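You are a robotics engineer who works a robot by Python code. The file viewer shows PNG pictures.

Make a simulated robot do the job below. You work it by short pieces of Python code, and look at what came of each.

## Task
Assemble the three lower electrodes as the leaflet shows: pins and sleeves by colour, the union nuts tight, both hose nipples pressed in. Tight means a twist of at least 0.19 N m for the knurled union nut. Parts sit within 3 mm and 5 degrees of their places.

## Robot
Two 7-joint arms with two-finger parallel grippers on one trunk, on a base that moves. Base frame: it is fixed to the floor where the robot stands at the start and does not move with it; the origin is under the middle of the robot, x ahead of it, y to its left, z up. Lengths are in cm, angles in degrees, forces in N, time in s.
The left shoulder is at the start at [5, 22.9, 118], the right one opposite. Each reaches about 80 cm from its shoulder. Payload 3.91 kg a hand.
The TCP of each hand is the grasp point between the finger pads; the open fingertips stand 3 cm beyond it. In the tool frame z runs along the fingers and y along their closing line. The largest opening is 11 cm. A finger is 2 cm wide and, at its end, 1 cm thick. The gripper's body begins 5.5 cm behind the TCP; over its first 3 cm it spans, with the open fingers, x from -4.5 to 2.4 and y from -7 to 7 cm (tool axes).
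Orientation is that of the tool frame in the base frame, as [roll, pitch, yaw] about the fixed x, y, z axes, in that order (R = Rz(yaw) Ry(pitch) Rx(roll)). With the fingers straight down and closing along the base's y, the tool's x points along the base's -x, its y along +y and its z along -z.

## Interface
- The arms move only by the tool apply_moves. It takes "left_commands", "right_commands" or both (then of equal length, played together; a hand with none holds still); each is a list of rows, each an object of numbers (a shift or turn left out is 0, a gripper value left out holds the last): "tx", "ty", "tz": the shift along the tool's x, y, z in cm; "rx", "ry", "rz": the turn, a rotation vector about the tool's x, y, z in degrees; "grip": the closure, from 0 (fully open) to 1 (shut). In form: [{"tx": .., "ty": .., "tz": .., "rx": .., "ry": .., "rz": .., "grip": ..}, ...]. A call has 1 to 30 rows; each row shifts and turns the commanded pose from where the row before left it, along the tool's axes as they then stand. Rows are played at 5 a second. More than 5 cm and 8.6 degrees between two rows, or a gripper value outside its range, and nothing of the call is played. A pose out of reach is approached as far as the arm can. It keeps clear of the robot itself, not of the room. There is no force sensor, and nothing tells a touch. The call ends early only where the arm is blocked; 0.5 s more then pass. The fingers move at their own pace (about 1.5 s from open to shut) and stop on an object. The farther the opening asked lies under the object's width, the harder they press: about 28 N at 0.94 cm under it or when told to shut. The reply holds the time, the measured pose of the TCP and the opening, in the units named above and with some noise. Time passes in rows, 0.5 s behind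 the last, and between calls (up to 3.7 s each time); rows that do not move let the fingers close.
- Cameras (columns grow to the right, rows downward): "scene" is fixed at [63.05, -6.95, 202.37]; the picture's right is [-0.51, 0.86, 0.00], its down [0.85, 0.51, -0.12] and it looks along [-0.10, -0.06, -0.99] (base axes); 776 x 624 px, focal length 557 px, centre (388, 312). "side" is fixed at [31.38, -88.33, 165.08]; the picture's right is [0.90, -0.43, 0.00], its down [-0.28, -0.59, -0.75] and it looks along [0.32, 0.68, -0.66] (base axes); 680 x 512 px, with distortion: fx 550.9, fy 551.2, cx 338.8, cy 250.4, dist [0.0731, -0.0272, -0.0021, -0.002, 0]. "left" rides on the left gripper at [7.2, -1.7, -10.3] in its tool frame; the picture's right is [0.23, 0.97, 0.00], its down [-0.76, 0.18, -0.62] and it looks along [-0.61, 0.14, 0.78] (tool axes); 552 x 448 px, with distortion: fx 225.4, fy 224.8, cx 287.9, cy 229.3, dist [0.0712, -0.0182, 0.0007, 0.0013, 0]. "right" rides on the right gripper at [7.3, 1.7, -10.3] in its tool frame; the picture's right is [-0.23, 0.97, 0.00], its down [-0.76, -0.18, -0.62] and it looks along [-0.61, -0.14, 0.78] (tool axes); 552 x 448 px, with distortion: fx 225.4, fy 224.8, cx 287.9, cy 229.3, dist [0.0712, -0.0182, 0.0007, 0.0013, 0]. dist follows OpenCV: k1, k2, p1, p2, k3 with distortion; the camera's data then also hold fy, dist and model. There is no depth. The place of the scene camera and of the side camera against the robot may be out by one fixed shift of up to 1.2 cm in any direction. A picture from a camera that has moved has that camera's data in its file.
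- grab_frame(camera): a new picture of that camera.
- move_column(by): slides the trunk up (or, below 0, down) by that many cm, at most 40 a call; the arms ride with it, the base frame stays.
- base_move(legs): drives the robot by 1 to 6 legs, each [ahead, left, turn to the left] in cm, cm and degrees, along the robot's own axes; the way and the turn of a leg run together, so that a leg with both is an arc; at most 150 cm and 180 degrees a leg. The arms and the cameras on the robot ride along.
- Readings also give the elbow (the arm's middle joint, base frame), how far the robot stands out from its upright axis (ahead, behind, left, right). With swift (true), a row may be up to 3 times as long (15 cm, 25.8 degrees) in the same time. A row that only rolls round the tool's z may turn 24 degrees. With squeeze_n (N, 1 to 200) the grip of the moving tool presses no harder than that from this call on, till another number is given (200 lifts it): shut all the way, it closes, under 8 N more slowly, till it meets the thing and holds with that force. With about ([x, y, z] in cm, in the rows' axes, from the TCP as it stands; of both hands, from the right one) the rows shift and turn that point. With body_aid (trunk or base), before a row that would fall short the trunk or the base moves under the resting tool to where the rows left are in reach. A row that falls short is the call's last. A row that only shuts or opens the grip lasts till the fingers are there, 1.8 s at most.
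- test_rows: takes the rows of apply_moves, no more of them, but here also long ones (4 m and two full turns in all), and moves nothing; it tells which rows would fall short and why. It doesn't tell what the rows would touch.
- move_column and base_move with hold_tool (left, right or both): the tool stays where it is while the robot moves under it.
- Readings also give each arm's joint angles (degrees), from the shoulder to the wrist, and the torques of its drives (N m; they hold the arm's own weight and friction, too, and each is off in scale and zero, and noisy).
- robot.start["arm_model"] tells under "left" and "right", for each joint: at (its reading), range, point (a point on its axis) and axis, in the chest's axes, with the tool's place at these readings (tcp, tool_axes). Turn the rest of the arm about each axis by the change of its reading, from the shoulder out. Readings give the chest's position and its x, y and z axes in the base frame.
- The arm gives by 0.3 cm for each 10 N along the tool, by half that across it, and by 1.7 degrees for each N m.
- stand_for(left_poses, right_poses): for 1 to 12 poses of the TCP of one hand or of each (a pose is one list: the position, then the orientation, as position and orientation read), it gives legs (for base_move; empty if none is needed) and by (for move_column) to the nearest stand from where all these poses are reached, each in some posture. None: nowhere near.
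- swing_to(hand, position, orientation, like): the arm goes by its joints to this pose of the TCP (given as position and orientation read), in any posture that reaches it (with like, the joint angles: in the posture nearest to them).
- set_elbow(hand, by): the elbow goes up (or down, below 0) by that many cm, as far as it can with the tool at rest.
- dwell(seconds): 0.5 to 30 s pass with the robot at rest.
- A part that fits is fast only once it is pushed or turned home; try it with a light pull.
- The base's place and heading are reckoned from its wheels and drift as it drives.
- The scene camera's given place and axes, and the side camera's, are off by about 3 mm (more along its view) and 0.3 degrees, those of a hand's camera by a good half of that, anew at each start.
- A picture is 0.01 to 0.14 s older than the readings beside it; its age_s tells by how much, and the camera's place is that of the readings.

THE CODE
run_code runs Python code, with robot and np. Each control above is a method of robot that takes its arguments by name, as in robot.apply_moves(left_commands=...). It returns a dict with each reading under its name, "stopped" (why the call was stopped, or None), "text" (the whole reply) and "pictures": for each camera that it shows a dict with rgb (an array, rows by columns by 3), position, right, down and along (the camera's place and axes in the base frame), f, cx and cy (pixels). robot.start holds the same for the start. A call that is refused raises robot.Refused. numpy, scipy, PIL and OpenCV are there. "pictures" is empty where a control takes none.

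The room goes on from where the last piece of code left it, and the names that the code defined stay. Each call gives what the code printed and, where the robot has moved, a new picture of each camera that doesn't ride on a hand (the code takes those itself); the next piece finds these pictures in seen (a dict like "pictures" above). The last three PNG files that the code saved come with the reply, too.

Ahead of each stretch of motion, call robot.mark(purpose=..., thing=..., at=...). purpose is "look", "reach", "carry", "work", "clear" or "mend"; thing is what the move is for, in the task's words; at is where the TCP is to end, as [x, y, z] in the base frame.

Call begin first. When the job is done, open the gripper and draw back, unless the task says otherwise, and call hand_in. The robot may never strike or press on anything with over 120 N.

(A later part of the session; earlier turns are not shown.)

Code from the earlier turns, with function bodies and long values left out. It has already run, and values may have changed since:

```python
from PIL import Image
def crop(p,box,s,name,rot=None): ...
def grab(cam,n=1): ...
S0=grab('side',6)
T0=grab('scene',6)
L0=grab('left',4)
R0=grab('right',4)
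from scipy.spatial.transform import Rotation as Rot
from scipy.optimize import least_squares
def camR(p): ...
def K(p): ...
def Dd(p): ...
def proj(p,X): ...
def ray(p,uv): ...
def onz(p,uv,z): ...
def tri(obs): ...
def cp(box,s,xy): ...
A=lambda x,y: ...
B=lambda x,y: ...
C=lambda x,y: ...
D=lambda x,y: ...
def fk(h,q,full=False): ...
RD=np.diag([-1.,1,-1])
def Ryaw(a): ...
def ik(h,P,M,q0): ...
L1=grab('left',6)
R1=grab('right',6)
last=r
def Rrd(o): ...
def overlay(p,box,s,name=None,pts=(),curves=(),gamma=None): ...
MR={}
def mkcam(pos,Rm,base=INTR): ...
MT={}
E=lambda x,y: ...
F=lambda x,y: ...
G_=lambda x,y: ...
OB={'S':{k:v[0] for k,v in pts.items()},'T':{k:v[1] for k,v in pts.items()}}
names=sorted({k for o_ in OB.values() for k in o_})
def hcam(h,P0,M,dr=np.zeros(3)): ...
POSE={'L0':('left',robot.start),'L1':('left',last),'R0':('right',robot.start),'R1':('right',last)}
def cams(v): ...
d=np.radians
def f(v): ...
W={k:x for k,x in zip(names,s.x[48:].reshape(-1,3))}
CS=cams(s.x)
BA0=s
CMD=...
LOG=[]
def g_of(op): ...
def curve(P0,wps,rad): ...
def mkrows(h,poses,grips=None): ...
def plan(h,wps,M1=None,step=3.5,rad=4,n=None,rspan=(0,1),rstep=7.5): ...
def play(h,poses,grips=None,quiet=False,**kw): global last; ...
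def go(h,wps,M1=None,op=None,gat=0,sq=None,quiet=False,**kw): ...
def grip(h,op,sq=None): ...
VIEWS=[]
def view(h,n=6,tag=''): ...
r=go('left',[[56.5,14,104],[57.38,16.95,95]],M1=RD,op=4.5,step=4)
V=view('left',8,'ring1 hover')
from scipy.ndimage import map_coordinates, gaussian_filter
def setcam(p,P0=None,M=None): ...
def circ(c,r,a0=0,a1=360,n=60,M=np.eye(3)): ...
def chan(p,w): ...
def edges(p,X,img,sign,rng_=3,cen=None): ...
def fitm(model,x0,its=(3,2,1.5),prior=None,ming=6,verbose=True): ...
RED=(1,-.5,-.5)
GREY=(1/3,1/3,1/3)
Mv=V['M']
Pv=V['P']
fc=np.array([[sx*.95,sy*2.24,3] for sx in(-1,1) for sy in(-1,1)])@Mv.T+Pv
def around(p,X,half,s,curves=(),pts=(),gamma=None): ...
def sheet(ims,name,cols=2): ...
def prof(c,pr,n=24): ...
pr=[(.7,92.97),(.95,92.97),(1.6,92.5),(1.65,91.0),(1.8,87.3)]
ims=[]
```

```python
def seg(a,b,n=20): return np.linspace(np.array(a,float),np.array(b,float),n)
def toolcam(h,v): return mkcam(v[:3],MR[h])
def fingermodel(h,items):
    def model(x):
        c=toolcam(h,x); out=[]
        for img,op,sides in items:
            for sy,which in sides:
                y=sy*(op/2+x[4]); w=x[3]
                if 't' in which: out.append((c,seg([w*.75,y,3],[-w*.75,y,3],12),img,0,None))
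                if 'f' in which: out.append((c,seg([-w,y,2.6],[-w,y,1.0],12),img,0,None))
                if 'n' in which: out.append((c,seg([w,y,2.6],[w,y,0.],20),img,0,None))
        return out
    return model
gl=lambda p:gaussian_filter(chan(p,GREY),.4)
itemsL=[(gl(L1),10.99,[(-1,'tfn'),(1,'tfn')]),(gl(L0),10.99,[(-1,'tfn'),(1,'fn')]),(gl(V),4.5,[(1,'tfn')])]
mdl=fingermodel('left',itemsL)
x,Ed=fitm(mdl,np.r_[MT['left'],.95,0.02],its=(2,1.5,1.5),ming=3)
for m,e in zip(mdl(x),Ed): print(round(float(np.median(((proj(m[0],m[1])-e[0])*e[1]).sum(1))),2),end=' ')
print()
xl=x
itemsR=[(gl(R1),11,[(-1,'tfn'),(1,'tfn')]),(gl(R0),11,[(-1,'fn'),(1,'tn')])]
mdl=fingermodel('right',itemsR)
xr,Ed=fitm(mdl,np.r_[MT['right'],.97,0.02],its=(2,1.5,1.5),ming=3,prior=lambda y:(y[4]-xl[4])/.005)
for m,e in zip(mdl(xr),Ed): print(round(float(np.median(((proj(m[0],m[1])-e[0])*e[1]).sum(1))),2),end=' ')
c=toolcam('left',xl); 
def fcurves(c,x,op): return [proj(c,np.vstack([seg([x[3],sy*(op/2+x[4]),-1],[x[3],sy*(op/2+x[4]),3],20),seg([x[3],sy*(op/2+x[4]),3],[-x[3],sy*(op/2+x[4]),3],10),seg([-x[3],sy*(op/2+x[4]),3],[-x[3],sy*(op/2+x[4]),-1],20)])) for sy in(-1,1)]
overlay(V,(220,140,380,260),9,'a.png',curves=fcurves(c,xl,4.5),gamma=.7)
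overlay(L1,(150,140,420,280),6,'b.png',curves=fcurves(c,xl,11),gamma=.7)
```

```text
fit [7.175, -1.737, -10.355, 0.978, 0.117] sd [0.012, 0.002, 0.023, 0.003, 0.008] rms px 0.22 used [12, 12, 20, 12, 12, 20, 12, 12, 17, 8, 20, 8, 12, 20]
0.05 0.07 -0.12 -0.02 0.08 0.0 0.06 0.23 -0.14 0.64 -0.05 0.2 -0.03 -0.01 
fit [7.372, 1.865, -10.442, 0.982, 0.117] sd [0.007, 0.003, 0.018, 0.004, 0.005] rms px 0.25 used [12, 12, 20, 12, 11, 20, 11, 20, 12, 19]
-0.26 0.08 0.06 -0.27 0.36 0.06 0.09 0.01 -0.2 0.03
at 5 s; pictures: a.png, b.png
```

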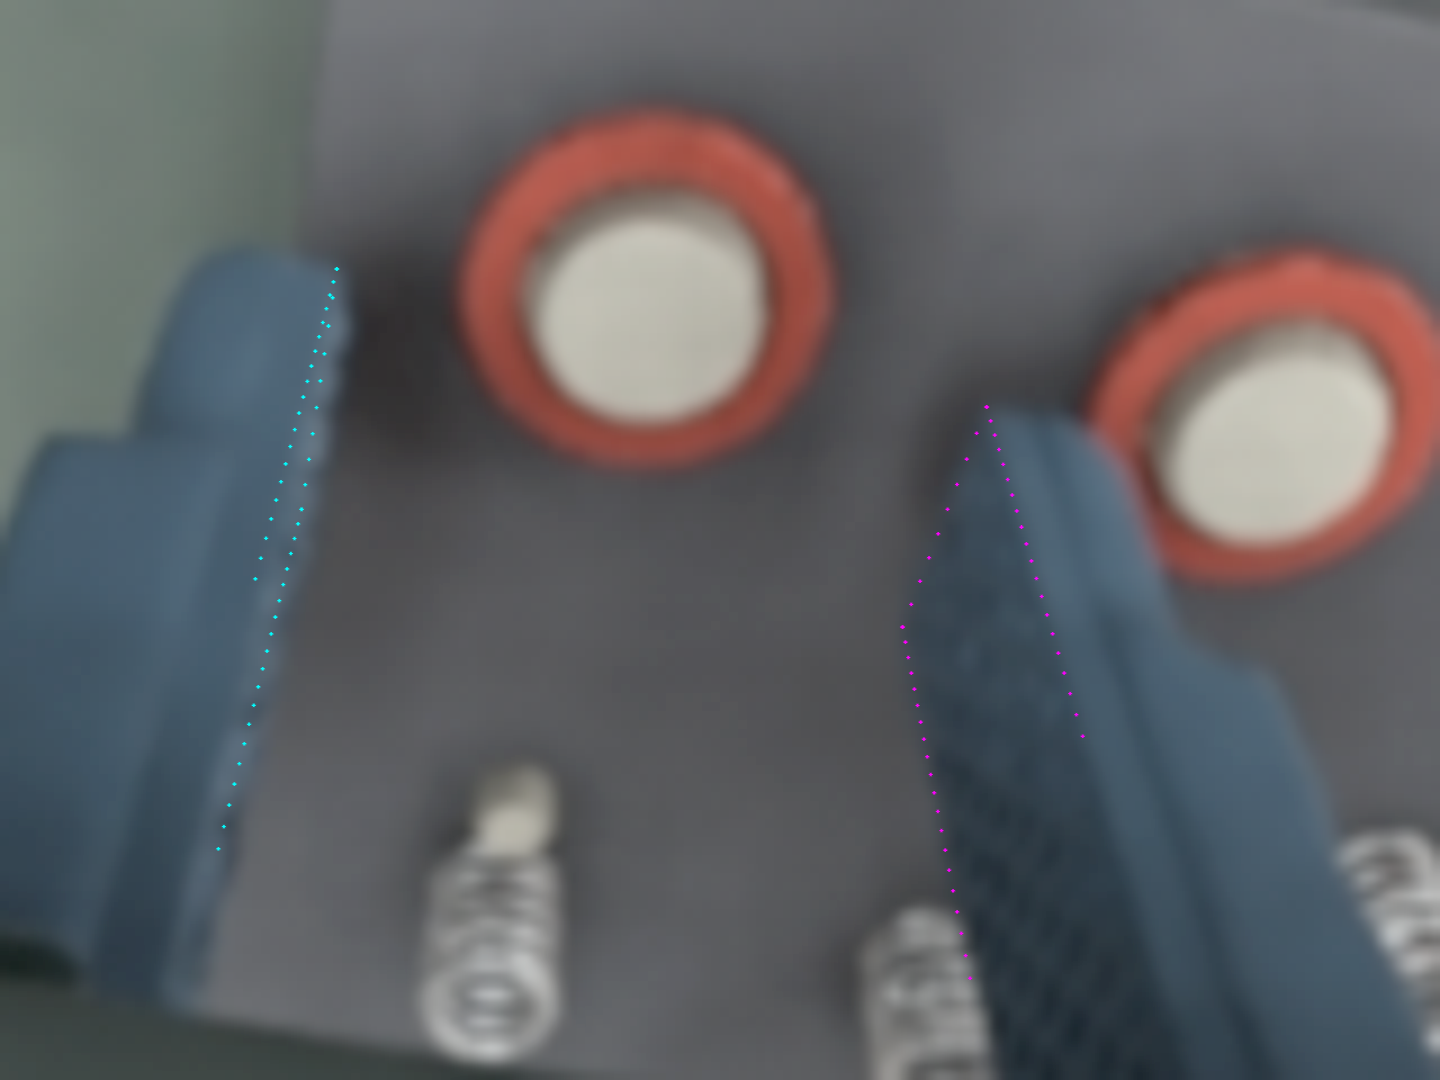

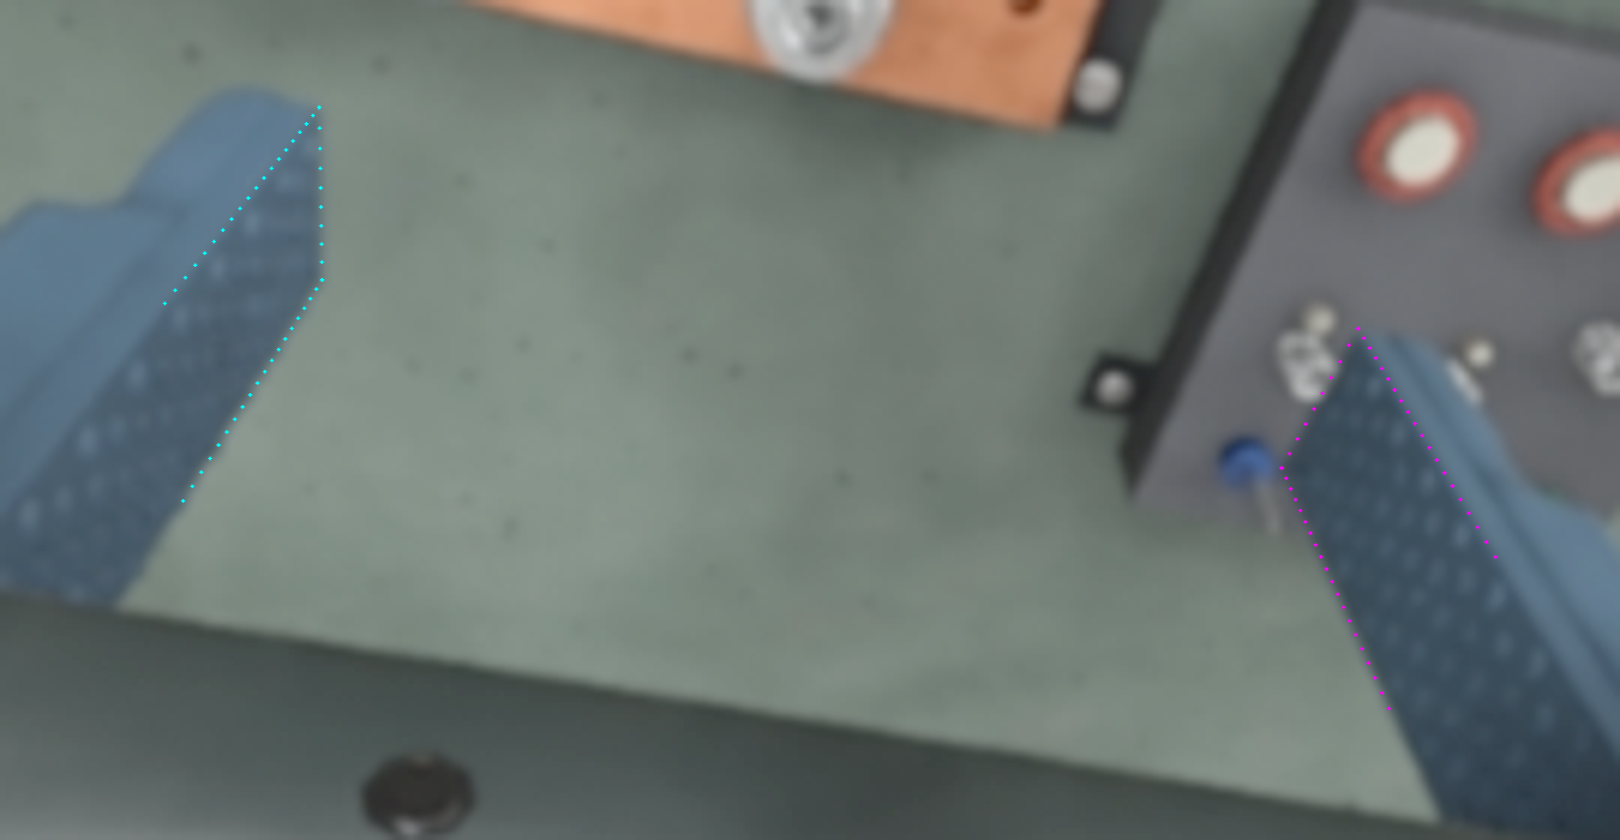

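```python
MT['left']=xl[:3].copy(); MT['right']=xr[:3].copy()
H5=lambda x,y:cp((130,30),5,(x,y))
OB['V0']=dict(trayL=H5(652,424),peg1=H5(810,728),peg2=H5(1160,796),peg3=H5(1492,860),holeL=cp((0,0),6,(751,651)))
setcam(V); POSE['V0']=('left',{'left_position':V['P'],'left_orientation':Rot.from_matrix(V['M']).as_euler('xyz',degrees=True)})
nP=24+6*len(POSE)
sg=np.r_[[.4]*3,[d(.3)]*3,[.4]*3,[d(.3)]*3,[.7]*3,[d(.15)]*6,.4,.4,d(.3),([.05]*3+[d(.07)]*3)*len(POSE)]
def f(v):
    cs=cams(v); X=v[nP:].reshape(-1,3); res=[v[:nP]/sg]
    for c in OB:
        ks=list(OB[c]); res.append(((proj(cs[c],X[[names.index(k) for k in ks]])-np.array([OB[c][k] for k in ks]))/.3).ravel())
    return np.concatenate(res)
s=least_squares(f,np.r_[np.zeros(nP),BA0.x[48:]],loss='soft_l1')
print(s.fun[:nP], np.sqrt((s.fun[nP:]**2).mean())*.3)
W={k:x for k,x in zip(names,s.x[nP:].reshape(-1,3))}; CS=cams(s.x); BA1=s
MR['left']=Rot.from_rotvec(s.x[15:18]).as_matrix()@MR['left']; MR['right']=Rot.from_rotvec(s.x[18:21]).as_matrix()@MR['right']
print(np.degrees(s.x[15:21]))
for c,p in dict(S=S0,T=T0,L0=L0,L1=L1,R0=R0,R1=R1,V0=V).items(): CS[c]['rgb']=p['rgb']
print({k:W[k].round(2).tolist() for k in names})
xl,Ed=fitm(fingermodel('left',itemsL),xl,its=(1.5,1.5),ming=3)
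xr,Ed=fitm(fingermodel('right',itemsR),xr,its=(1.5,1.5),ming=3,prior=lambda y:(y[4]-xl[4])/.005)
RING={}
for k in('peg1','peg2','peg3'):
    vs=[CS['V0'],CS['L1'],CS['S'],CS['T']]
    ims_={id(c):chan(c,RED) for c in vs}; gs={id(c):chan(c,(0,.5,.5)) for c in vs}
    x,_=fitm(lambda x:[(c,circ(x[:3],x[3]),ims_[id(c)],-1,x[:3]) for c in vs],np.r_[W[k][:2],W[k][2]-.45,1.55]); RING[k]=x
    x2,_=fitm(lambda x:[(c,circ(x[:3],x[3]),gs[id(c)],-1,x[:3]) for c in vs],np.r_[W[k],.9])
print(CS['V0']['position']-V['position'])
```

```text
[ 0.76 -1.28  0.26 -0.28 -0.54 -0.49 -0.32  1.14 -0.01 -0.15  0.57  0.76  0.61 -0.06  0.48  0.58 -0.37 -0.59 -0.02 -0.23 -0.54  0.26  0.07  0.39 -0.41  1.49
  3.84 -0.21 -0.61  0.02 -0.1  -0.18 -0.47  1.03  0.27 -0.08  0.53  0.04 -0.77  0.28 -0.02  0.11  0.04  0.18  0.41 -0.12  0.06 -0.29 -0.06 -1.67 -0.36 -0.14
 -0.01 -0.01] 0.2431075037966666
[ 0.09 -0.06 -0.09 -0.   -0.03 -0.08]
{'B': [56.21, -10.4, 93.24], 'G': [56.33, -19.92, 93.23], 'Y': [56.22, -0.9, 93.25], 'boltL1': [53.65, 8.39, 85.89], 'boltL2': [58.65, 8.41, 85.97], 'boltR1': [53.92, -29.28, 85.9], 'boltR2': [58.92, -29.26, 85.85], 'boltT': [69.72, -57.6, 85.53], 'boltTL': [69.17, 13.01, 85.5], 'boltTR': [69.55, -33.13, 85.47], 'cap1': [63.87, -38.4, 90.4], 'cap2': [68.44, -42.7, 90.44], 'cap3': [68.44, -48.04, 90.38], 'holeL': [56.23, 5.12, 87.51], 'holeR': [56.44, -25.94, 87.46], 'nipB': [66.7, -53.87, 89.45], 'nipR': [59.68, -53.89, 89.4], 'nut1': [58.95, -38.98, 88.46], 'nut2': [61.9, -46.65, 88.48], 'nut3': [69.58, -37.06, 88.45], 'peg1': [57.32, 17.16, 89.72], 'peg2': [57.25, 22.66, 89.72], 'peg3': [57.19, 28.15, 89.73], 'pinB': [69.09, 17.25, 89.12], 'pinBtop': [69.12, 17.21, 92.53], 'pinG': [68.99, 28.25, 89.02], 'pinGtop': [69.11, 28.34, 92.36], 'pinY': [69.04, 22.77, 89.27],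 'pinYtop': [69.12, 22.76, 92.63], 'slB': [57.61, -44.78, 87.74], 'slG': [56.73, -49.51, 87.71], 'slY': [63.04, -53.4, 87.76], 'sp1': [64.66, 17.25, 90.37], 'sp2': [64.65, 22.12, 90.3], 'sp3': [62.48, 26.4, 90.31], 'trayL': [54.24, 14.21, 88.13], 'trayL2': [72.14, 14.38, 88.35], 'trayL3': [71.9, 31.14, 88.32], 'trayL4': [54.16, 31.09, 88.23], 'trayR': [53.79, -56.42, 86.07], 'trayR2': [73.67, -56.32, 86.26], 'trayR3': [53.63, -34.55, 86.14]}
fit [7.191, -1.757, -10.347, 0.978, 0.118] sd [0.012, 0.002, 0.024, 0.004, 0.008] rms px 0.23 used [12, 12, 19, 12, 12, 20, 12, 12, 18, 8, 20, 8, 12, 20]
fit [7.373, 1.856, -10.438, 0.981, 0.118] sd [0.007, 0.003, 0.021, 0.004, 0.005] rms px 0.25 used [12, 12, 19, 12, 11, 19, 11, 20, 12, 19]
fit [57.366, 17.181, 89.284, 1.554] sd [0.007, 0.006, 0.018, 0.004] rms px 0.41 used [60, 60, 60, 60]
fit [57.336, 17.194, 89.775, 0.898] sd [0.007, 0.006, 0.014, 0.004] rms px 0.26 used [56, 60, 58, 60]
fit [57.319, 22.664, 89.347, 1.56] sd [0.008, 0.011, 0.02, 0.004] rms px 0.4 used [50, 60, 60, 60]
fit [57.298, 22.684, 89.789, 0.889] sd [0.007, 0.01, 0.016, 0.003] rms px 0.28 used [57, 60, 60, 60]
fit [57.271, 28.194, 89.341, 1.562] sd [0.007, 0.014, 0.018, 0.004] rms px 0.45 used [60, 60, 60, 60]
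fit [57.243, 28.189, 89.803, 0.886] sd [0.007, 0.013, 0.016, 0.003] rms px 0.26 used [57, 60, 60, 60]
[ 0.07  0.05 -0.02]
at 5 s; pictures: none, as the robot has not moved
```

```python
MT['left']=xl[:3].copy(); MT['right']=xr[:3].copy()
go('left',[[57.33,17.08,92.05]],step=1.5,op=3.9)
V=setcam(view('left',8,'ring1 down'))
def tcam(p):
    c=toolcam(p['h'],MT[p['h']]); c['rgb']=p['rgb']; return c
c=tcam(V); im=chan(V,RED); g2=chan(V,(0,.5,.5))
x,Ed=fitm(lambda x:[(c,circ(x[:3],1.554),im,-1,x[:3])],[0,0,2.7])
x2,Ed=fitm(lambda x:[(c,circ(x[:3],.898),g2,-1,x[:3])],[0,0,2.25])
overlay(c,(220,130,380,250),8,'a.png',curves=[proj(c,circ(x[:3],1.554)),proj(c,circ(x2[:3],.898))]+fcurves(c,xl,3.9),gamma=.7)
print(V['given']['position']-V['position'])
```

```text
t=5.5 cmd [57.33 17.08 92.05] err [-0.19 -0.03 -0.12] rot [0.1 0.2 0.1] open 3.88 tq [7.05, 2.22, 4.1, -0.2, 0.07, 0.04, -0.09] STOP=None
fit [-0.035, -0.01, 2.753] sd [0.019, 0.006, 0.032] rms px 0.32 used [60]
fit [-0.009, 0.007, 2.282] sd [0.032, 0.009, 0.055] rms px 0.34 used [56]
[-0.02  0.09 -0.01]
at 6 s; pictures: scene, side, a.png
```

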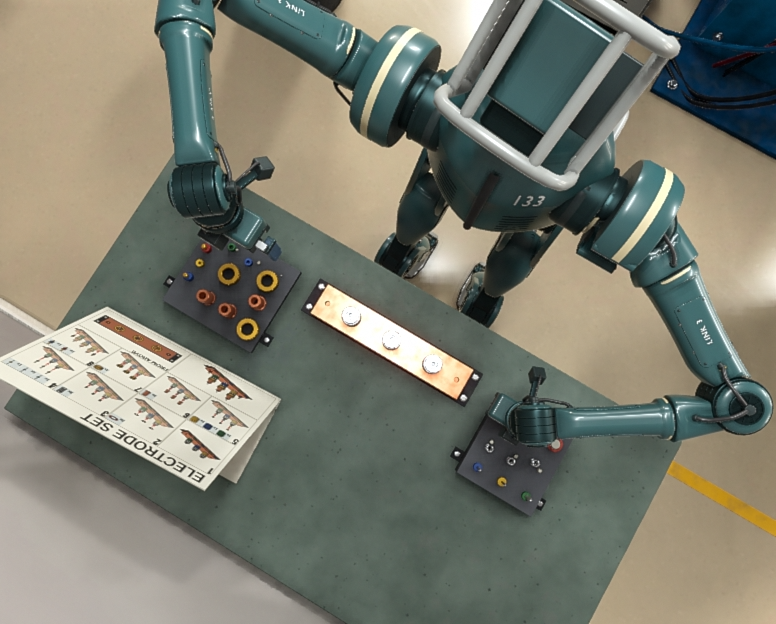

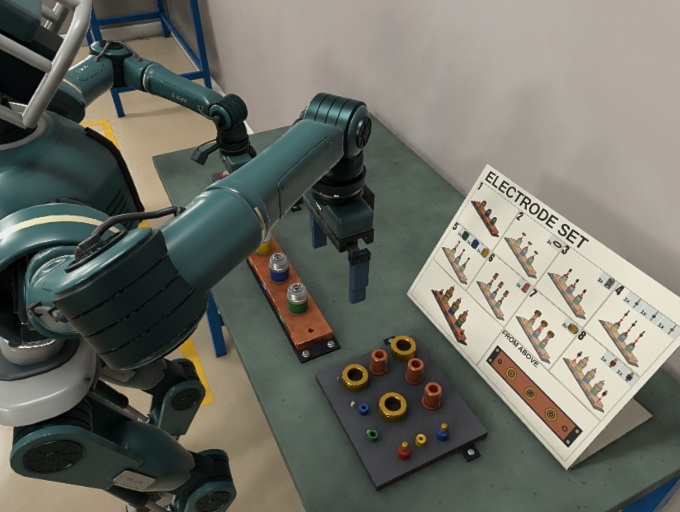

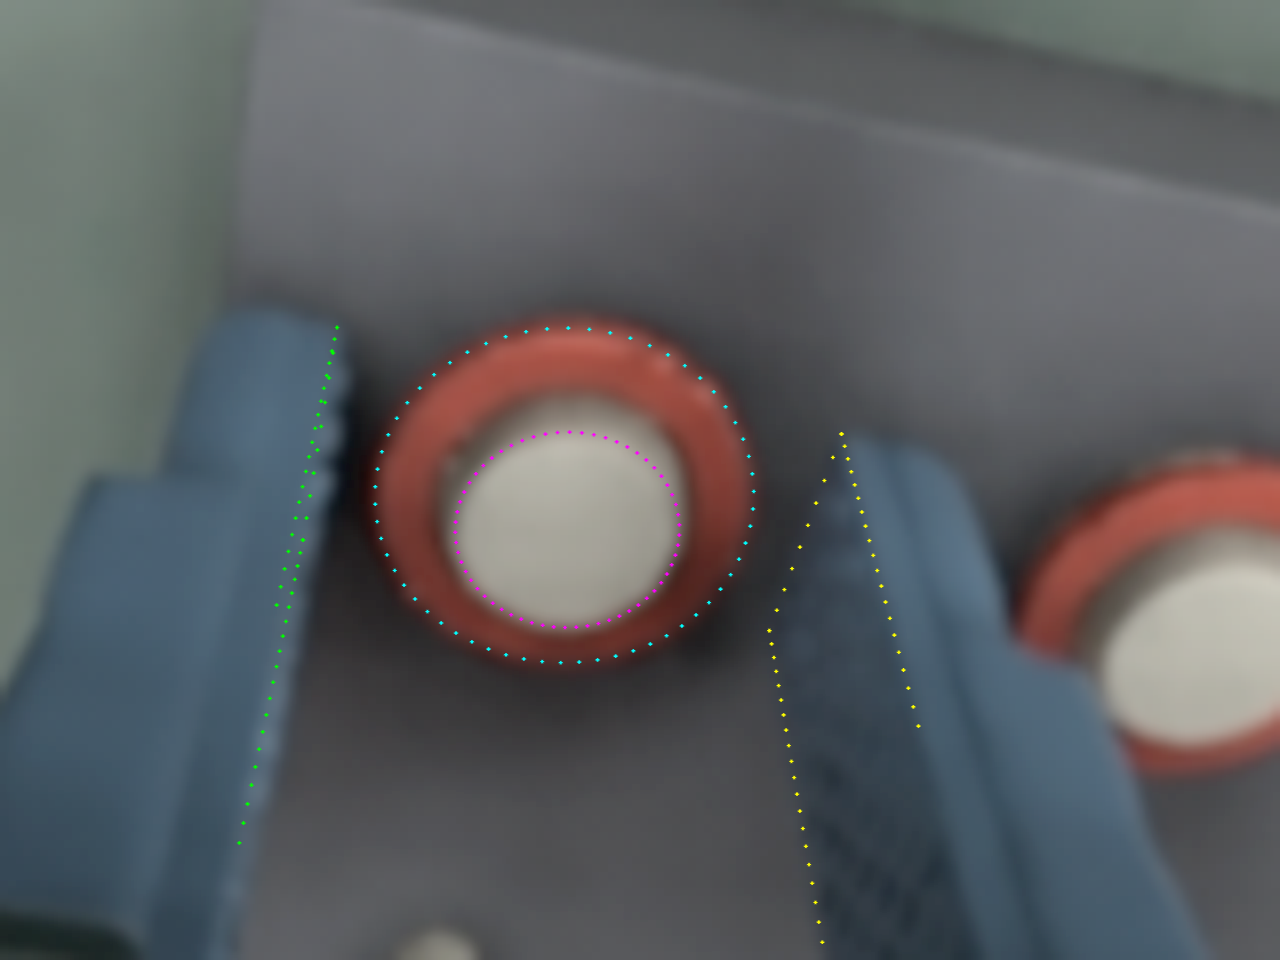

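```python
grip('left',0,sq=10)
V=setcam(view('left',4,'ring1 gripped')); c=tcam(V); im=chan(V,RED)
x,Ed=fitm(lambda x:[(c,np.vstack([circ(x[:3],1.554,-60,60,30)]),im,-1,x[:3]),(c,circ(x[:3],1.554,120,240,30),im,-1,x[:3])],[0,0,2.7],prior=lambda y:(y[2]-2.75)/.02)
i1=overlay(c,(220,130,380,250),6,curves=[proj(c,circ(x[:3],1.554))],gamma=.7)
op=last['left_opening']
if 2.6<op<3.3:
    robot.mark(purpose='carry',thing='O-ring to the yellow holder',at=[56.22,-0.9,95.9])
    P0=CMD['left'][0]
    go('left',[P0+[0,0,7.5],[56.3,-0.9,99.5],[56.3,-0.9,97.4]],rad=4)
    V=setcam(view('left',8,'ring1 over Y')); c=tcam(V); im=chan(V,RED)
    x,Ed=fitm(lambda x:[(c,np.vstack([circ(x[:3],1.554,-60,60,30)]),im,-1,x[:3]),(c,circ(x[:3],1.554,120,240,30),im,-1,x[:3])],x,prior=lambda y:(y[2]-2.75)/.02)
    i2=overlay(c,(220,130,380,250),6,curves=[proj(c,circ(x[:3],1.554))],gamma=.7)
    sheet([i1,i2],'a.png'); crop(V,(0,0,552,280),3,'b.png')
```

```text
t=6.8 cmd [57.33 17.08 92.05] err [-0.17 -0.04 -0.1 ] rot [0.1 0.2 0.1] open 2.92 tq [6.81, 2.68, 3.95, 0.05, 0.03, 0.0, -0.06] STOP=None
fit [0.042, 0.009, 2.697] sd [0.016, 0.007, 0.029] rms px 0.3 used [30, 30]
t=9.2 cmd [56.3 -0.9 97.4] err [-0.1   0.    0.04] rot [0.1 0.  0.2] open 2.96 tq [8.44, 1.95, 4.36, -0.13, -0.01, -0.07, -0.13] STOP=None
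fit [-0.024, 0.035, 2.863] sd [0.018, 0.008, 0.033] rms px 0.37 used [27, 30]
at 9 s; pictures: scene, side, a.png, b.png
```

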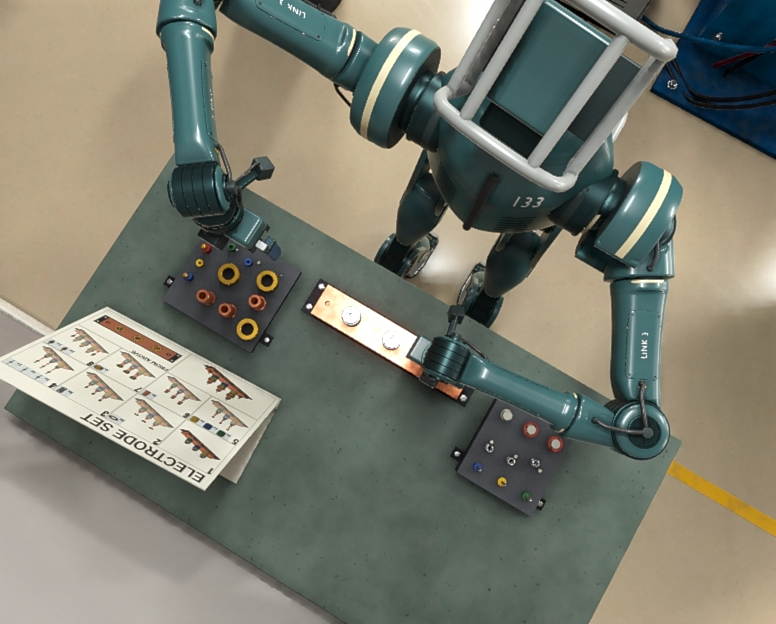

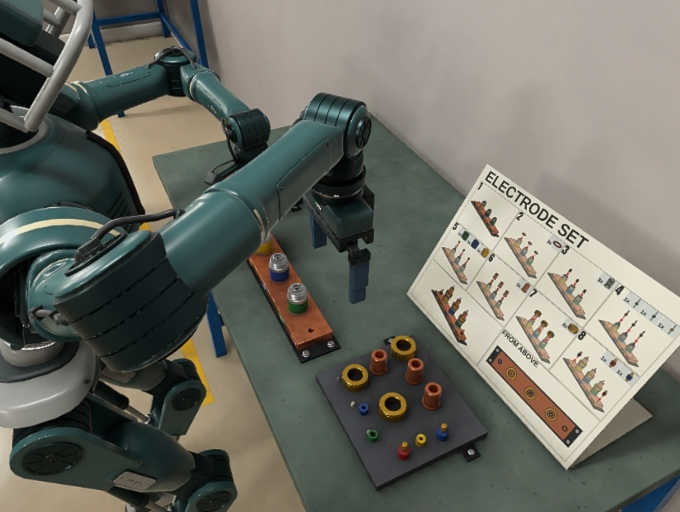

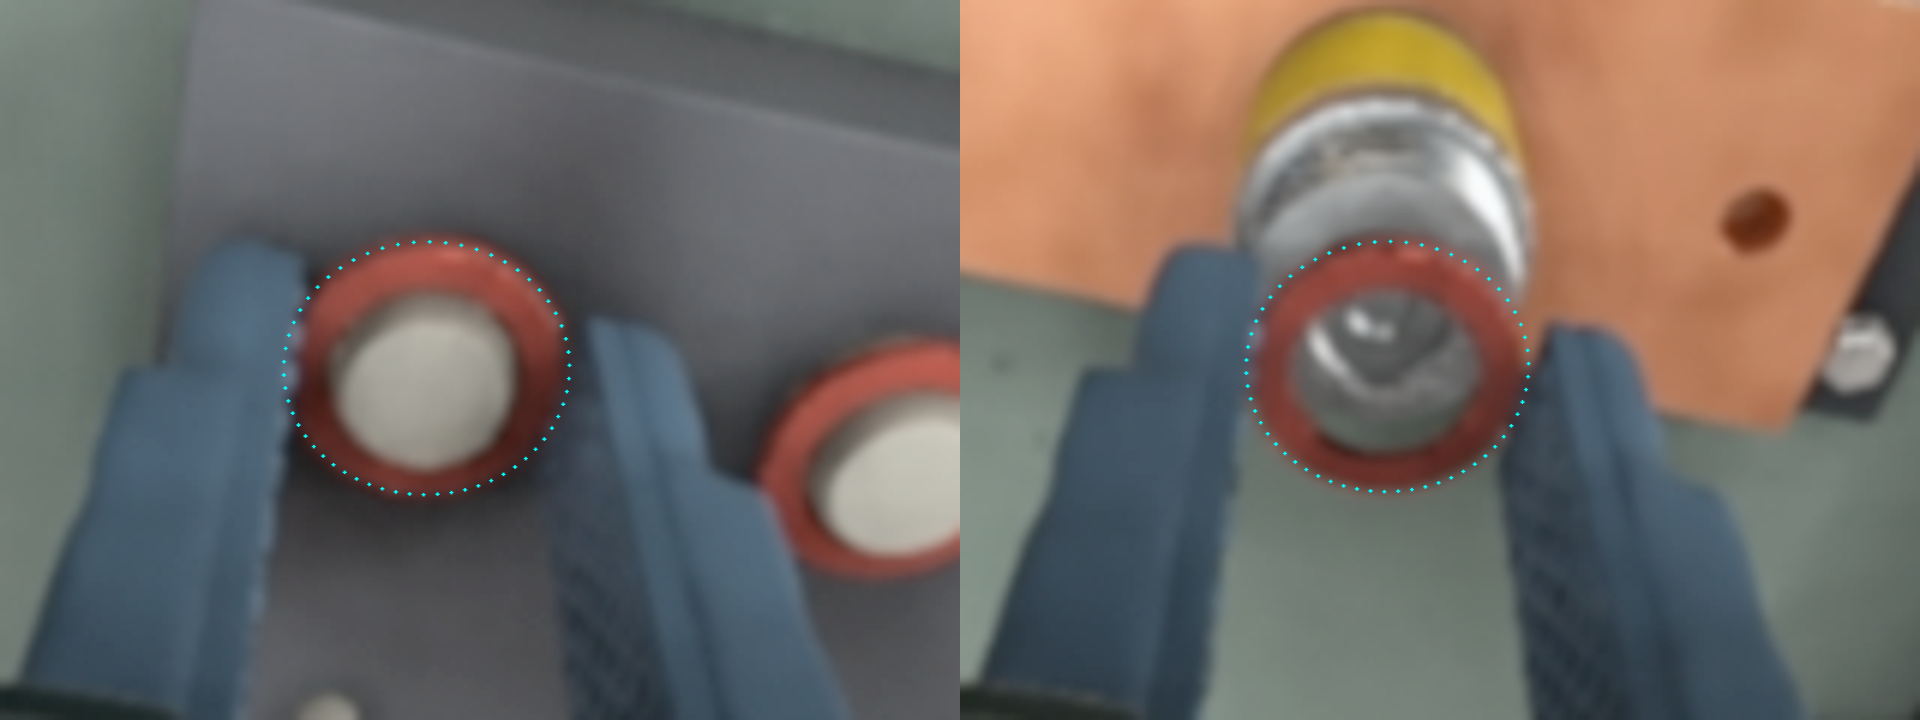

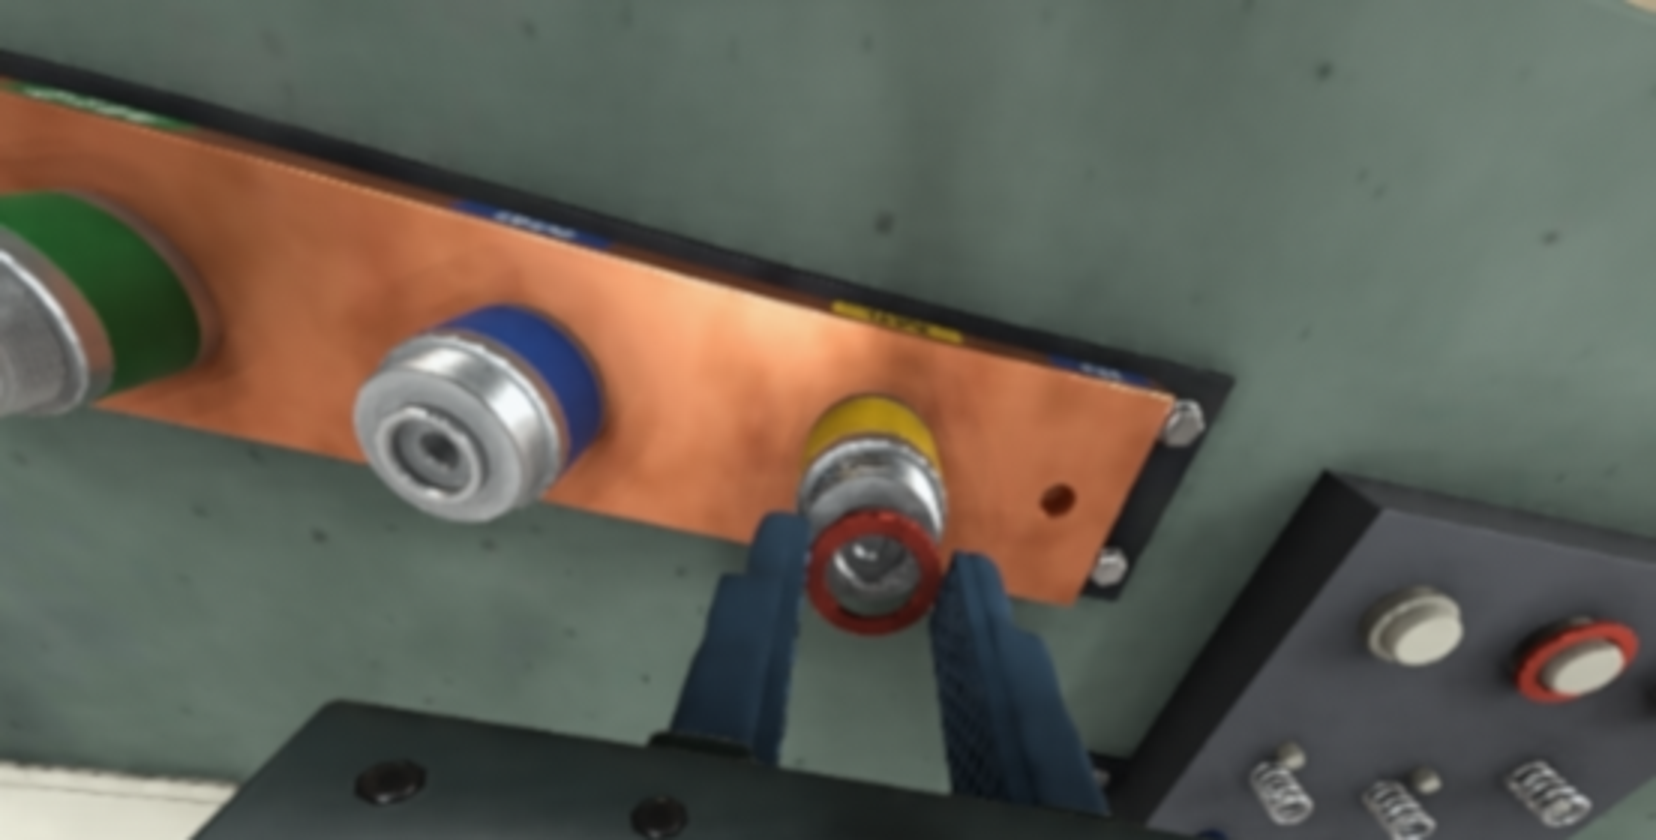

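```python
VY=V
GN=['bx','by','bz','yaw','pitch','hoff','hr','hw','hl','br','b0','b1','sr','sz','pr','pz']
g0=np.array([56.27,-10.4,87.5,np.radians(.42),9.5,15.5,.48,3.0,18,1.87,.4,2.8,1.6,5.3,.7,5.75])
def barpt(g,x,y,z):
    c_,s_=np.cos(g[3]),np.sin(g[3]); x,y,z=np.broadcast_arrays(x,y,z)
    return np.stack([g[0]+c_*x-s_*y,g[1]+s_*x+c_*y,g[2]+z],-1)
HY={'Y':1,'B':0,'G':-1}
def hold(g,k): return barpt(g,0,HY[k]*g[4],0.)
CH={'Y':(0,1,-1),'B':(-1,0,1),'G':(-1,1,0)}
def chs(p,w):
    key=('ch',tuple(w))
    if key not in p: p[key]=gaussian_filter(chan(p,w),.4)
    return p[key]
def barcurves(g,c0,what='all'):
    "list of (name,X,channel,sign,cen); c0: nominal camera position"
    out=[]
    for k in HY:
        b=hold(g,k); b0=hold(g0,k); a=np.degrees(np.arctan2(c0[1]-b0[1],c0[0]-b0[0])); dist=np.hypot(*(c0-b0)[:2]); ha=min(70,np.degrees(np.arccos(min(1,1.9/dist)))-8)
        out.append((k+'b0',circ(b+[0,0,g[10]],g[9],a-ha,a+ha,24),CH[k],-1,b+[0,0,g[10]]))
        out.append((k+'b1',circ(b+[0,0,g[11]],g[9],a-ha,a+ha,24),CH[k],1,b+[0,0,g[11]]))
        out.append((k+'sh',circ(b+[0,0,g[13]],g[12],a+180-75,a+180+75,24),(0,0,1),-1,b+[0,0,g[13]]))
    for sy,k in((1,'hL'),(-1,'hR')):
        b=barpt(g,0,sy*g[5],0.); out.append((k,circ(b,g[6],n=20),(1,0,0),1,b))
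        out.append((k+'end',barpt(g,np.linspace(-.85,.85,14)*g[7],sy*g[8],0.),(1,0,0),-1,barpt(g,0,0,0.)))
    out.append(('far',barpt(g,g[7],np.linspace(-.98,.98,90)*g[8],0.),(1,-1,0),-1,barpt(g,0,0,0.)))
    return out
def occl(p,c,X,extra=(),hand=True):
    "mask of points that are visible: in picture, not behind own gripper, not behind holders/extra cylinders"
    uv=proj(c,X); hh,ww=p['rgb'].shape[:2]; ok=(uv[:,0]>5)&(uv[:,0]<ww-6)&(uv[:,1]>5)&(uv[:,1]<hh-6)&(((X-c['position'])@c['along'])>2)
    t=np.linspace(.02,.97,90)[None,:,None]; Q=X[:,None,:]+(c['position']-X)[:,None,:]/np.linalg.norm(c['position']-X,axis=1)[:,None,None]*np.linspace(.3,40,300)[None,:,None]
    inside=np.linalg.norm(Q-X[:,None],axis=2)<np.linalg.norm(c['position']-X,axis=1)[:,None]
    for k in HY:
        b=hold(g0,k); own=np.hypot(*(X-b)[:,:2].T)<2.1
        ok&=own|~((np.hypot(Q[...,0]-b[0],Q[...,1]-b[1])<2.15)&(Q[...,2]<b[2]+TOP[k])).any(1)
    if 'h' in p and hand:
        T=(Q-p['P'])@p['M']; op=p['op']
        hit=(np.abs(T[...,0])<1.35)&(np.abs(T[...,1])>op/2-.25)&(np.abs(T[...,1])<op/2+np.where(T[...,2]>-.5,1.4,2.0))&(T[...,2]<3.25)&(T[...,2]>-6)
        hit|=(T[...,2]<-5.3)&(T[...,0]<2.6)&(np.abs(T[...,1])<8)&(T[...,2]>-12)
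        for (cx,cy,r_,z0,z1) in extra: hit|=(np.hypot(T[...,0]-cx,T[...,1]-cy)<r_)&(T[...,2]>z0)&(T[...,2]<z1)
        ok&=~(hit&inside).any(1)
    return ok
TOP={'Y':5.9,'B':5.9,'G':5.9}
def asview(c,h,op):
    p=dict(c); p['h']=h; p['op']=op; Rm=camR(c); p['M']=(MR[h].T@Rm).T; p['P']=c['position']-p['M']@MT[h]; return p
BV={'L1':asview(CS['L1'],'left',11),'R1':asview(CS['R1'],'right',11),'R0':asview(CS['R0'],'right',11),'L0':asview(CS['L0'],'left',11),'S':CS['S']}
for n_,v_,op,ex in(('V0',VIEWS[0],4.5,()),('V1',VIEWS[1],3.9,()),('VY',VY,2.95,[(0,0,1.75,2.4,3.1)])):
    setcam(v_); v_['op']=op; v_['extra']=ex; BV[n_]=v_
def show(p,c,g,box,s,name=None):
    cv=[]
    for nm,X,w,sg_,cen in barcurves(g,c['position']):
        ok=occl(p,c,X,p.get('extra',()))
        if ok.any(): cv.append(proj(c,X[ok]))
    return overlay(p,box,s,name,curves=cv)
show(VY,VY,g0,(0,20,430,230),4,'a.png'); show(BV['R1'],BV['R1'],g0,(330,0,552,140),7,'b.png');None
```

```text
at 9 s; pictures: a.png, b.png
```

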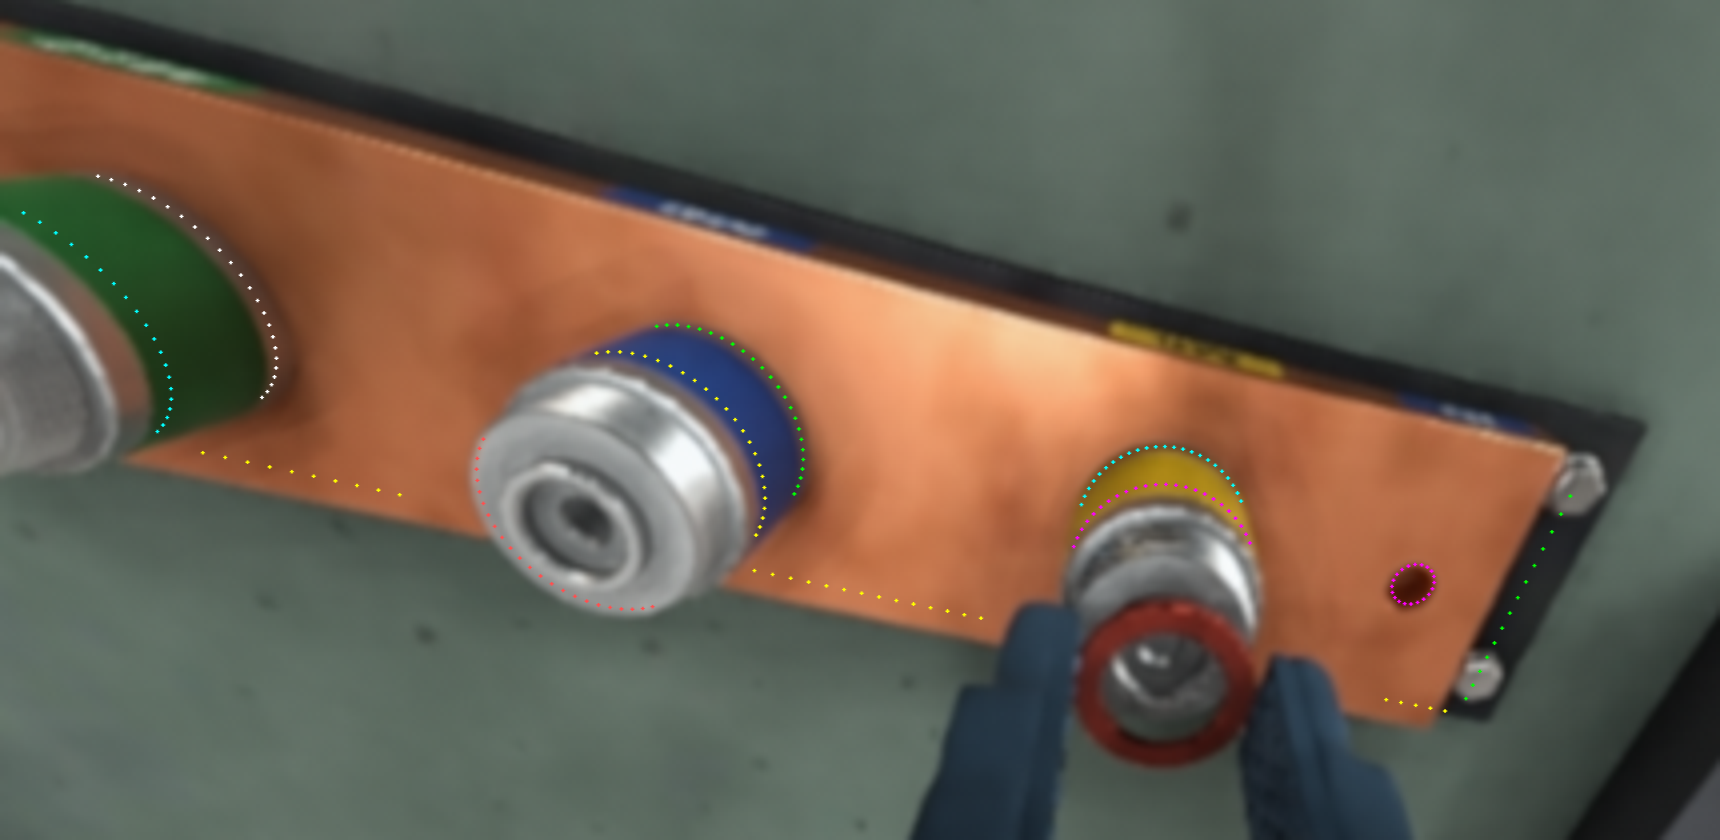

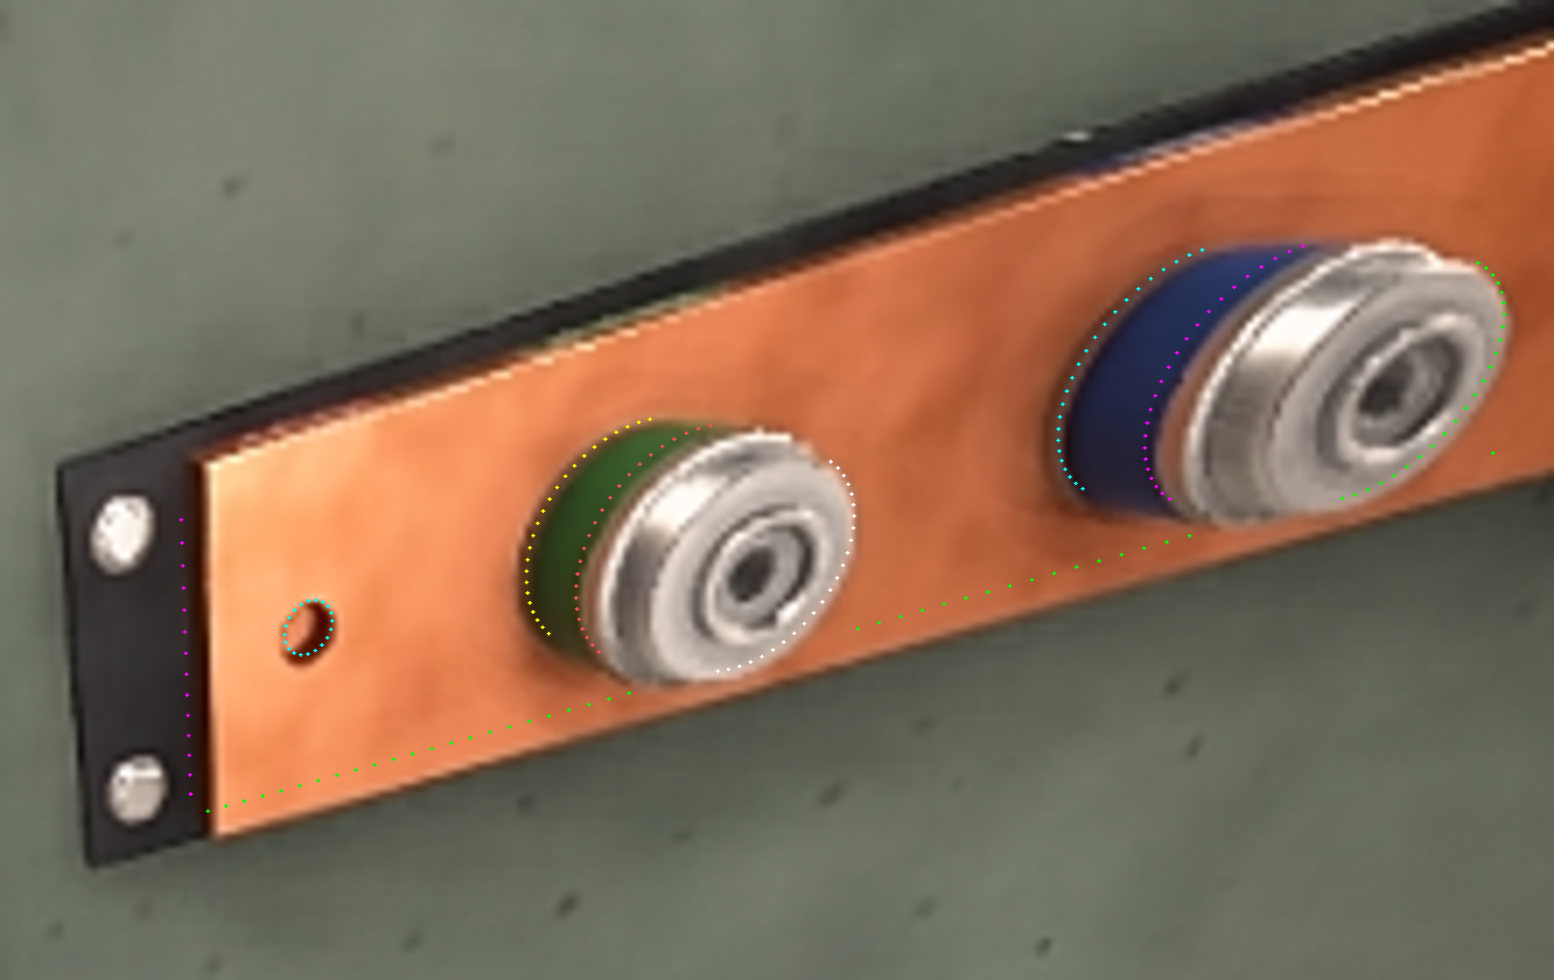

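```python
g0=np.array([56.27,-10.4,87.5,np.radians(.42),9.5,15.5,.5,3.5,17.5,1.87,.6,3.2,1.65,5.3,.7,5.75])
def dcam(p,w,dm=None):
    if 'h' in p:
        return hcam(p['h'],p['P']+w[:3],Rot.from_rotvec(w[3:6]).as_matrix()@p['M'],np.zeros(3) if dm is None else dm[p['h']])
    return mkcam(p['position']+w[:3],Rot.from_rotvec(w[3:6]).as_matrix()@camR(p),p)
def jointfit(views,g,gsig,its=(3,2,1.5),psig=(.05,.08),msig=.1,curvefn=None,w0=None,skip=()):
    curvefn=curvefn or barcurves
    vs=list(views.values()); ng=len(g); free=np.where(np.array(gsig)>0)[0]; nf=len(free)
    x=np.r_[np.zeros(nf),np.zeros(6),np.zeros(6*len(vs)) if w0 is None else w0]
    sig=np.r_[np.array(gsig)[free],[np.radians(msig)]*6,np.concatenate([[p.get('psig',psig)[0]]*3+[np.radians(p.get('psig',psig)[1])]*3 for p in vs])]
    def un(x):
        gg=np.array(g,float); gg[free]+=x[:nf]; dm={'left':x[nf:nf+3],'right':x[nf+3:nf+6]}
        return gg,[dcam(p,x[nf+6+6*i:nf+12+6*i],dm) for i,p in enumerate(vs)]
    for rg_ in its:
        gg,cs=un(x); Es=[]
        for p,c in zip(vs,cs):
            L_=[]
            for j,(nm,X,w,sg_,cen) in enumerate(curvefn(gg,p['position'])):
                if nm in skip or nm in p.get('skip',()): continue
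                ok=occl(p,c,X,p.get('extra',()))
                if ok.sum()<4: continue
                e=edges(c,X,chs(p,w),sg_,rg_,cen); ok&=e[2]>5
                if ok.sum()>=4: L_.append((j,nm,ok,e[0][ok],e[1][ok]))
            Es.append(L_)
        def parts(x):
            gg,cs=un(x); out=[]
            for p,c,L_ in zip(vs,cs,Es):
                cv=curvefn(gg,p['position'])
                out.append([((proj(c,cv[j][1][ok])-uv)*nr).sum(1) for j,nm,ok,uv,nr in L_])
            return out
        def f(x):
            r_=np.concatenate([a for b in parts(x) for a in b])/.3
            r_=np.sign(r_)*np.sqrt(2*(np.sqrt(1+r_**2)-1))/2.5
            return np.r_[r_,x/sig]
        s=least_squares(f,x,x_scale=sig,max_nfev=15); x=s.x
    gg,cs=un(x); cov=np.linalg.pinv(s.jac.T@s.jac); sd=np.sqrt(np.diag(cov))
    info={n:{e[1]:(round(float(np.median(r_)),2),len(r_)) for e,r_ in zip(L_,pr_)} for n,L_,pr_ in zip(views,Es,parts(x))}
    return dict(g=gg,cams=dict(zip(views,cs)),w={n:x[nf+6+6*i:nf+12+6*i] for i,n in enumerate(views)},dm=x[nf:nf+6],sd=sd,info=info,nf=nf)
import time; t0=time.time()
BV['S']['psig']=(.3,.2); BV['S']['skip']=('hL','hLend'); BV['R0']['psig']=BV['L0']['psig']=(.1,.1)
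gs_=[.3,.3,.3,.01,.05,.1,.1,.2,.2,.1,.3,.3,.1,.3,0,0]
J=jointfit(BV,g0,gs_); print(time.time()-t0)
print(dict(zip(GN,J['g'].round(3).tolist()))); print(J['sd'][:J['nf']].round(3).tolist()); print(np.degrees(J['dm']))
for n in BV: print(n,J['w'][n][:3],np.degrees(J['w'][n][3:]),J['info'][n])
show(VY,J['cams']['VY'],J['g'],(0,20,430,230),4,'a.png');None
```

```text
33.55715012550354
{'bx': 56.295, 'by': -10.43, 'bz': 87.483, 'yaw': 0.008, 'pitch': 9.519, 'hoff': 15.505, 'hr': 0.519, 'hw': 3.524, 'hl': 17.514, 'br': 1.943, 'b0': 0.757, 'b1': 3.348, 'sr': 1.631, 'sz': 5.412, 'pr': 0.7, 'pz': 5.75}
[0.039, 0.035, 0.046, 0.001, 0.012, 0.02, 0.007, 0.013, 0.021, 0.01, 0.026, 0.026, 0.017, 0.035]
[-0.09 -0.04  0.12 -0.   -0.01  0.06]
L1 [-0.03 -0.05 -0.01] [-0.04  0.04 -0.02] {'Yb0': (-0.05, 21), 'Yb1': (0.02, 24), 'Ysh': (-0.11, 24), 'Bb0': (-0.16, 24), 'Bb1': (-0.28, 15), 'Bsh': (-0.14, 24), 'Gb0': (-0.29, 24), 'Gb1': (-0.59, 18), 'Gsh': (-0.05, 24), 'hL': (0.1, 20), 'hLend': (-0.07, 14), 'hR': (0.42, 20), 'hRend': (-0.32, 12), 'far': (-0.1, 61)}
R1 [-0.04  0.01 -0.01] [0.   0.01 0.03] {'Bb0': (-0.01, 24), 'Bb1': (0.14, 22), 'Bsh': (-0.07, 23), 'Gb0': (-0.58, 24), 'Gb1': (0.08, 21), 'Gsh': (-0.08, 24), 'hR': (-0.35, 20), 'hRend': (0.25, 14), 'far': (0.1, 51)}
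R0 [ 0.01 -0.01 -0.01] [-0.04 -0.03  0.01] {'Yb0': (0.25, 24), 'Yb1': (0.19, 24), 'Ysh': (0.21, 23), 'Gb0': (-0.22, 24), 'Gb1': (0.1, 19), 'Gsh': (0.03, 24), 'hL': (0.01, 20), 'hLend': (0.12, 13), 'hR': (0.12, 20), 'hRend': (-0.05, 14), 'far': (0.02, 31)}
L0 [-0.01 -0.07 -0.07] [-0.01  0.03  0.04] {'Yb0': (0.28, 24), 'Yb1': (0.1, 24), 'Ysh': (0.12, 24), 'Gb0': (0.01, 19), 'Gb1': (-0.35, 16), 'Gsh': (0.05, 20), 'hL': (0.34, 20), 'hLend': (-0.36, 14), 'hR': (0.08, 20), 'hRend': (-0.36, 10), 'far': (0.01, 26)}
S [ 0.06  0.34 -0.01] [ 0.09 -0.03  0.05] {'Yb0': (0.25, 24), 'Yb1': (0.19, 24), 'Ysh': (0.03, 24), 'Bb0': (-0.06, 24), 'Bb1': (-0.11, 19), 'Bsh': (0.1, 24), 'Gb0': (-0.03, 24), 'Gb1': (0.04, 18), 'Gsh': (0.01, 24), 'hR': (0.14, 20), 'hRend': (-0.09, 14), 'far': (0.01, 60)}
V0 [0.04 0.02 0.01] [-0.   -0.01  0.03] {'Yb0': (-0.02, 21), 'Yb1': (0.14, 10), 'hL': (-0.08, 20), 'hLend': (0.11, 14), 'far': (0.03, 26)}
V1 [ 0.08  0.04 -0.  ] [ 0.01 -0.01  0.05] {'hL': (-0.25, 18), 'hLend': (0.07, 14)}
VY [-0.04 -0.01  0.03] [0.01 0.02 0.  ] {'Yb0': (0.19, 24), 'Yb1': (0.13, 24), 'Bb0': (-0.41, 24), 'Bb1': (0.01, 21), 'Bsh': (-0.1, 24), 'Gb0': (0.22, 24), 'Gb1': (-0.25, 17), 'hL': (0.08, 20), 'hLend': (0.08, 14), 'far': (-0.04, 32)}
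at 9 s; pictures: a.png
```

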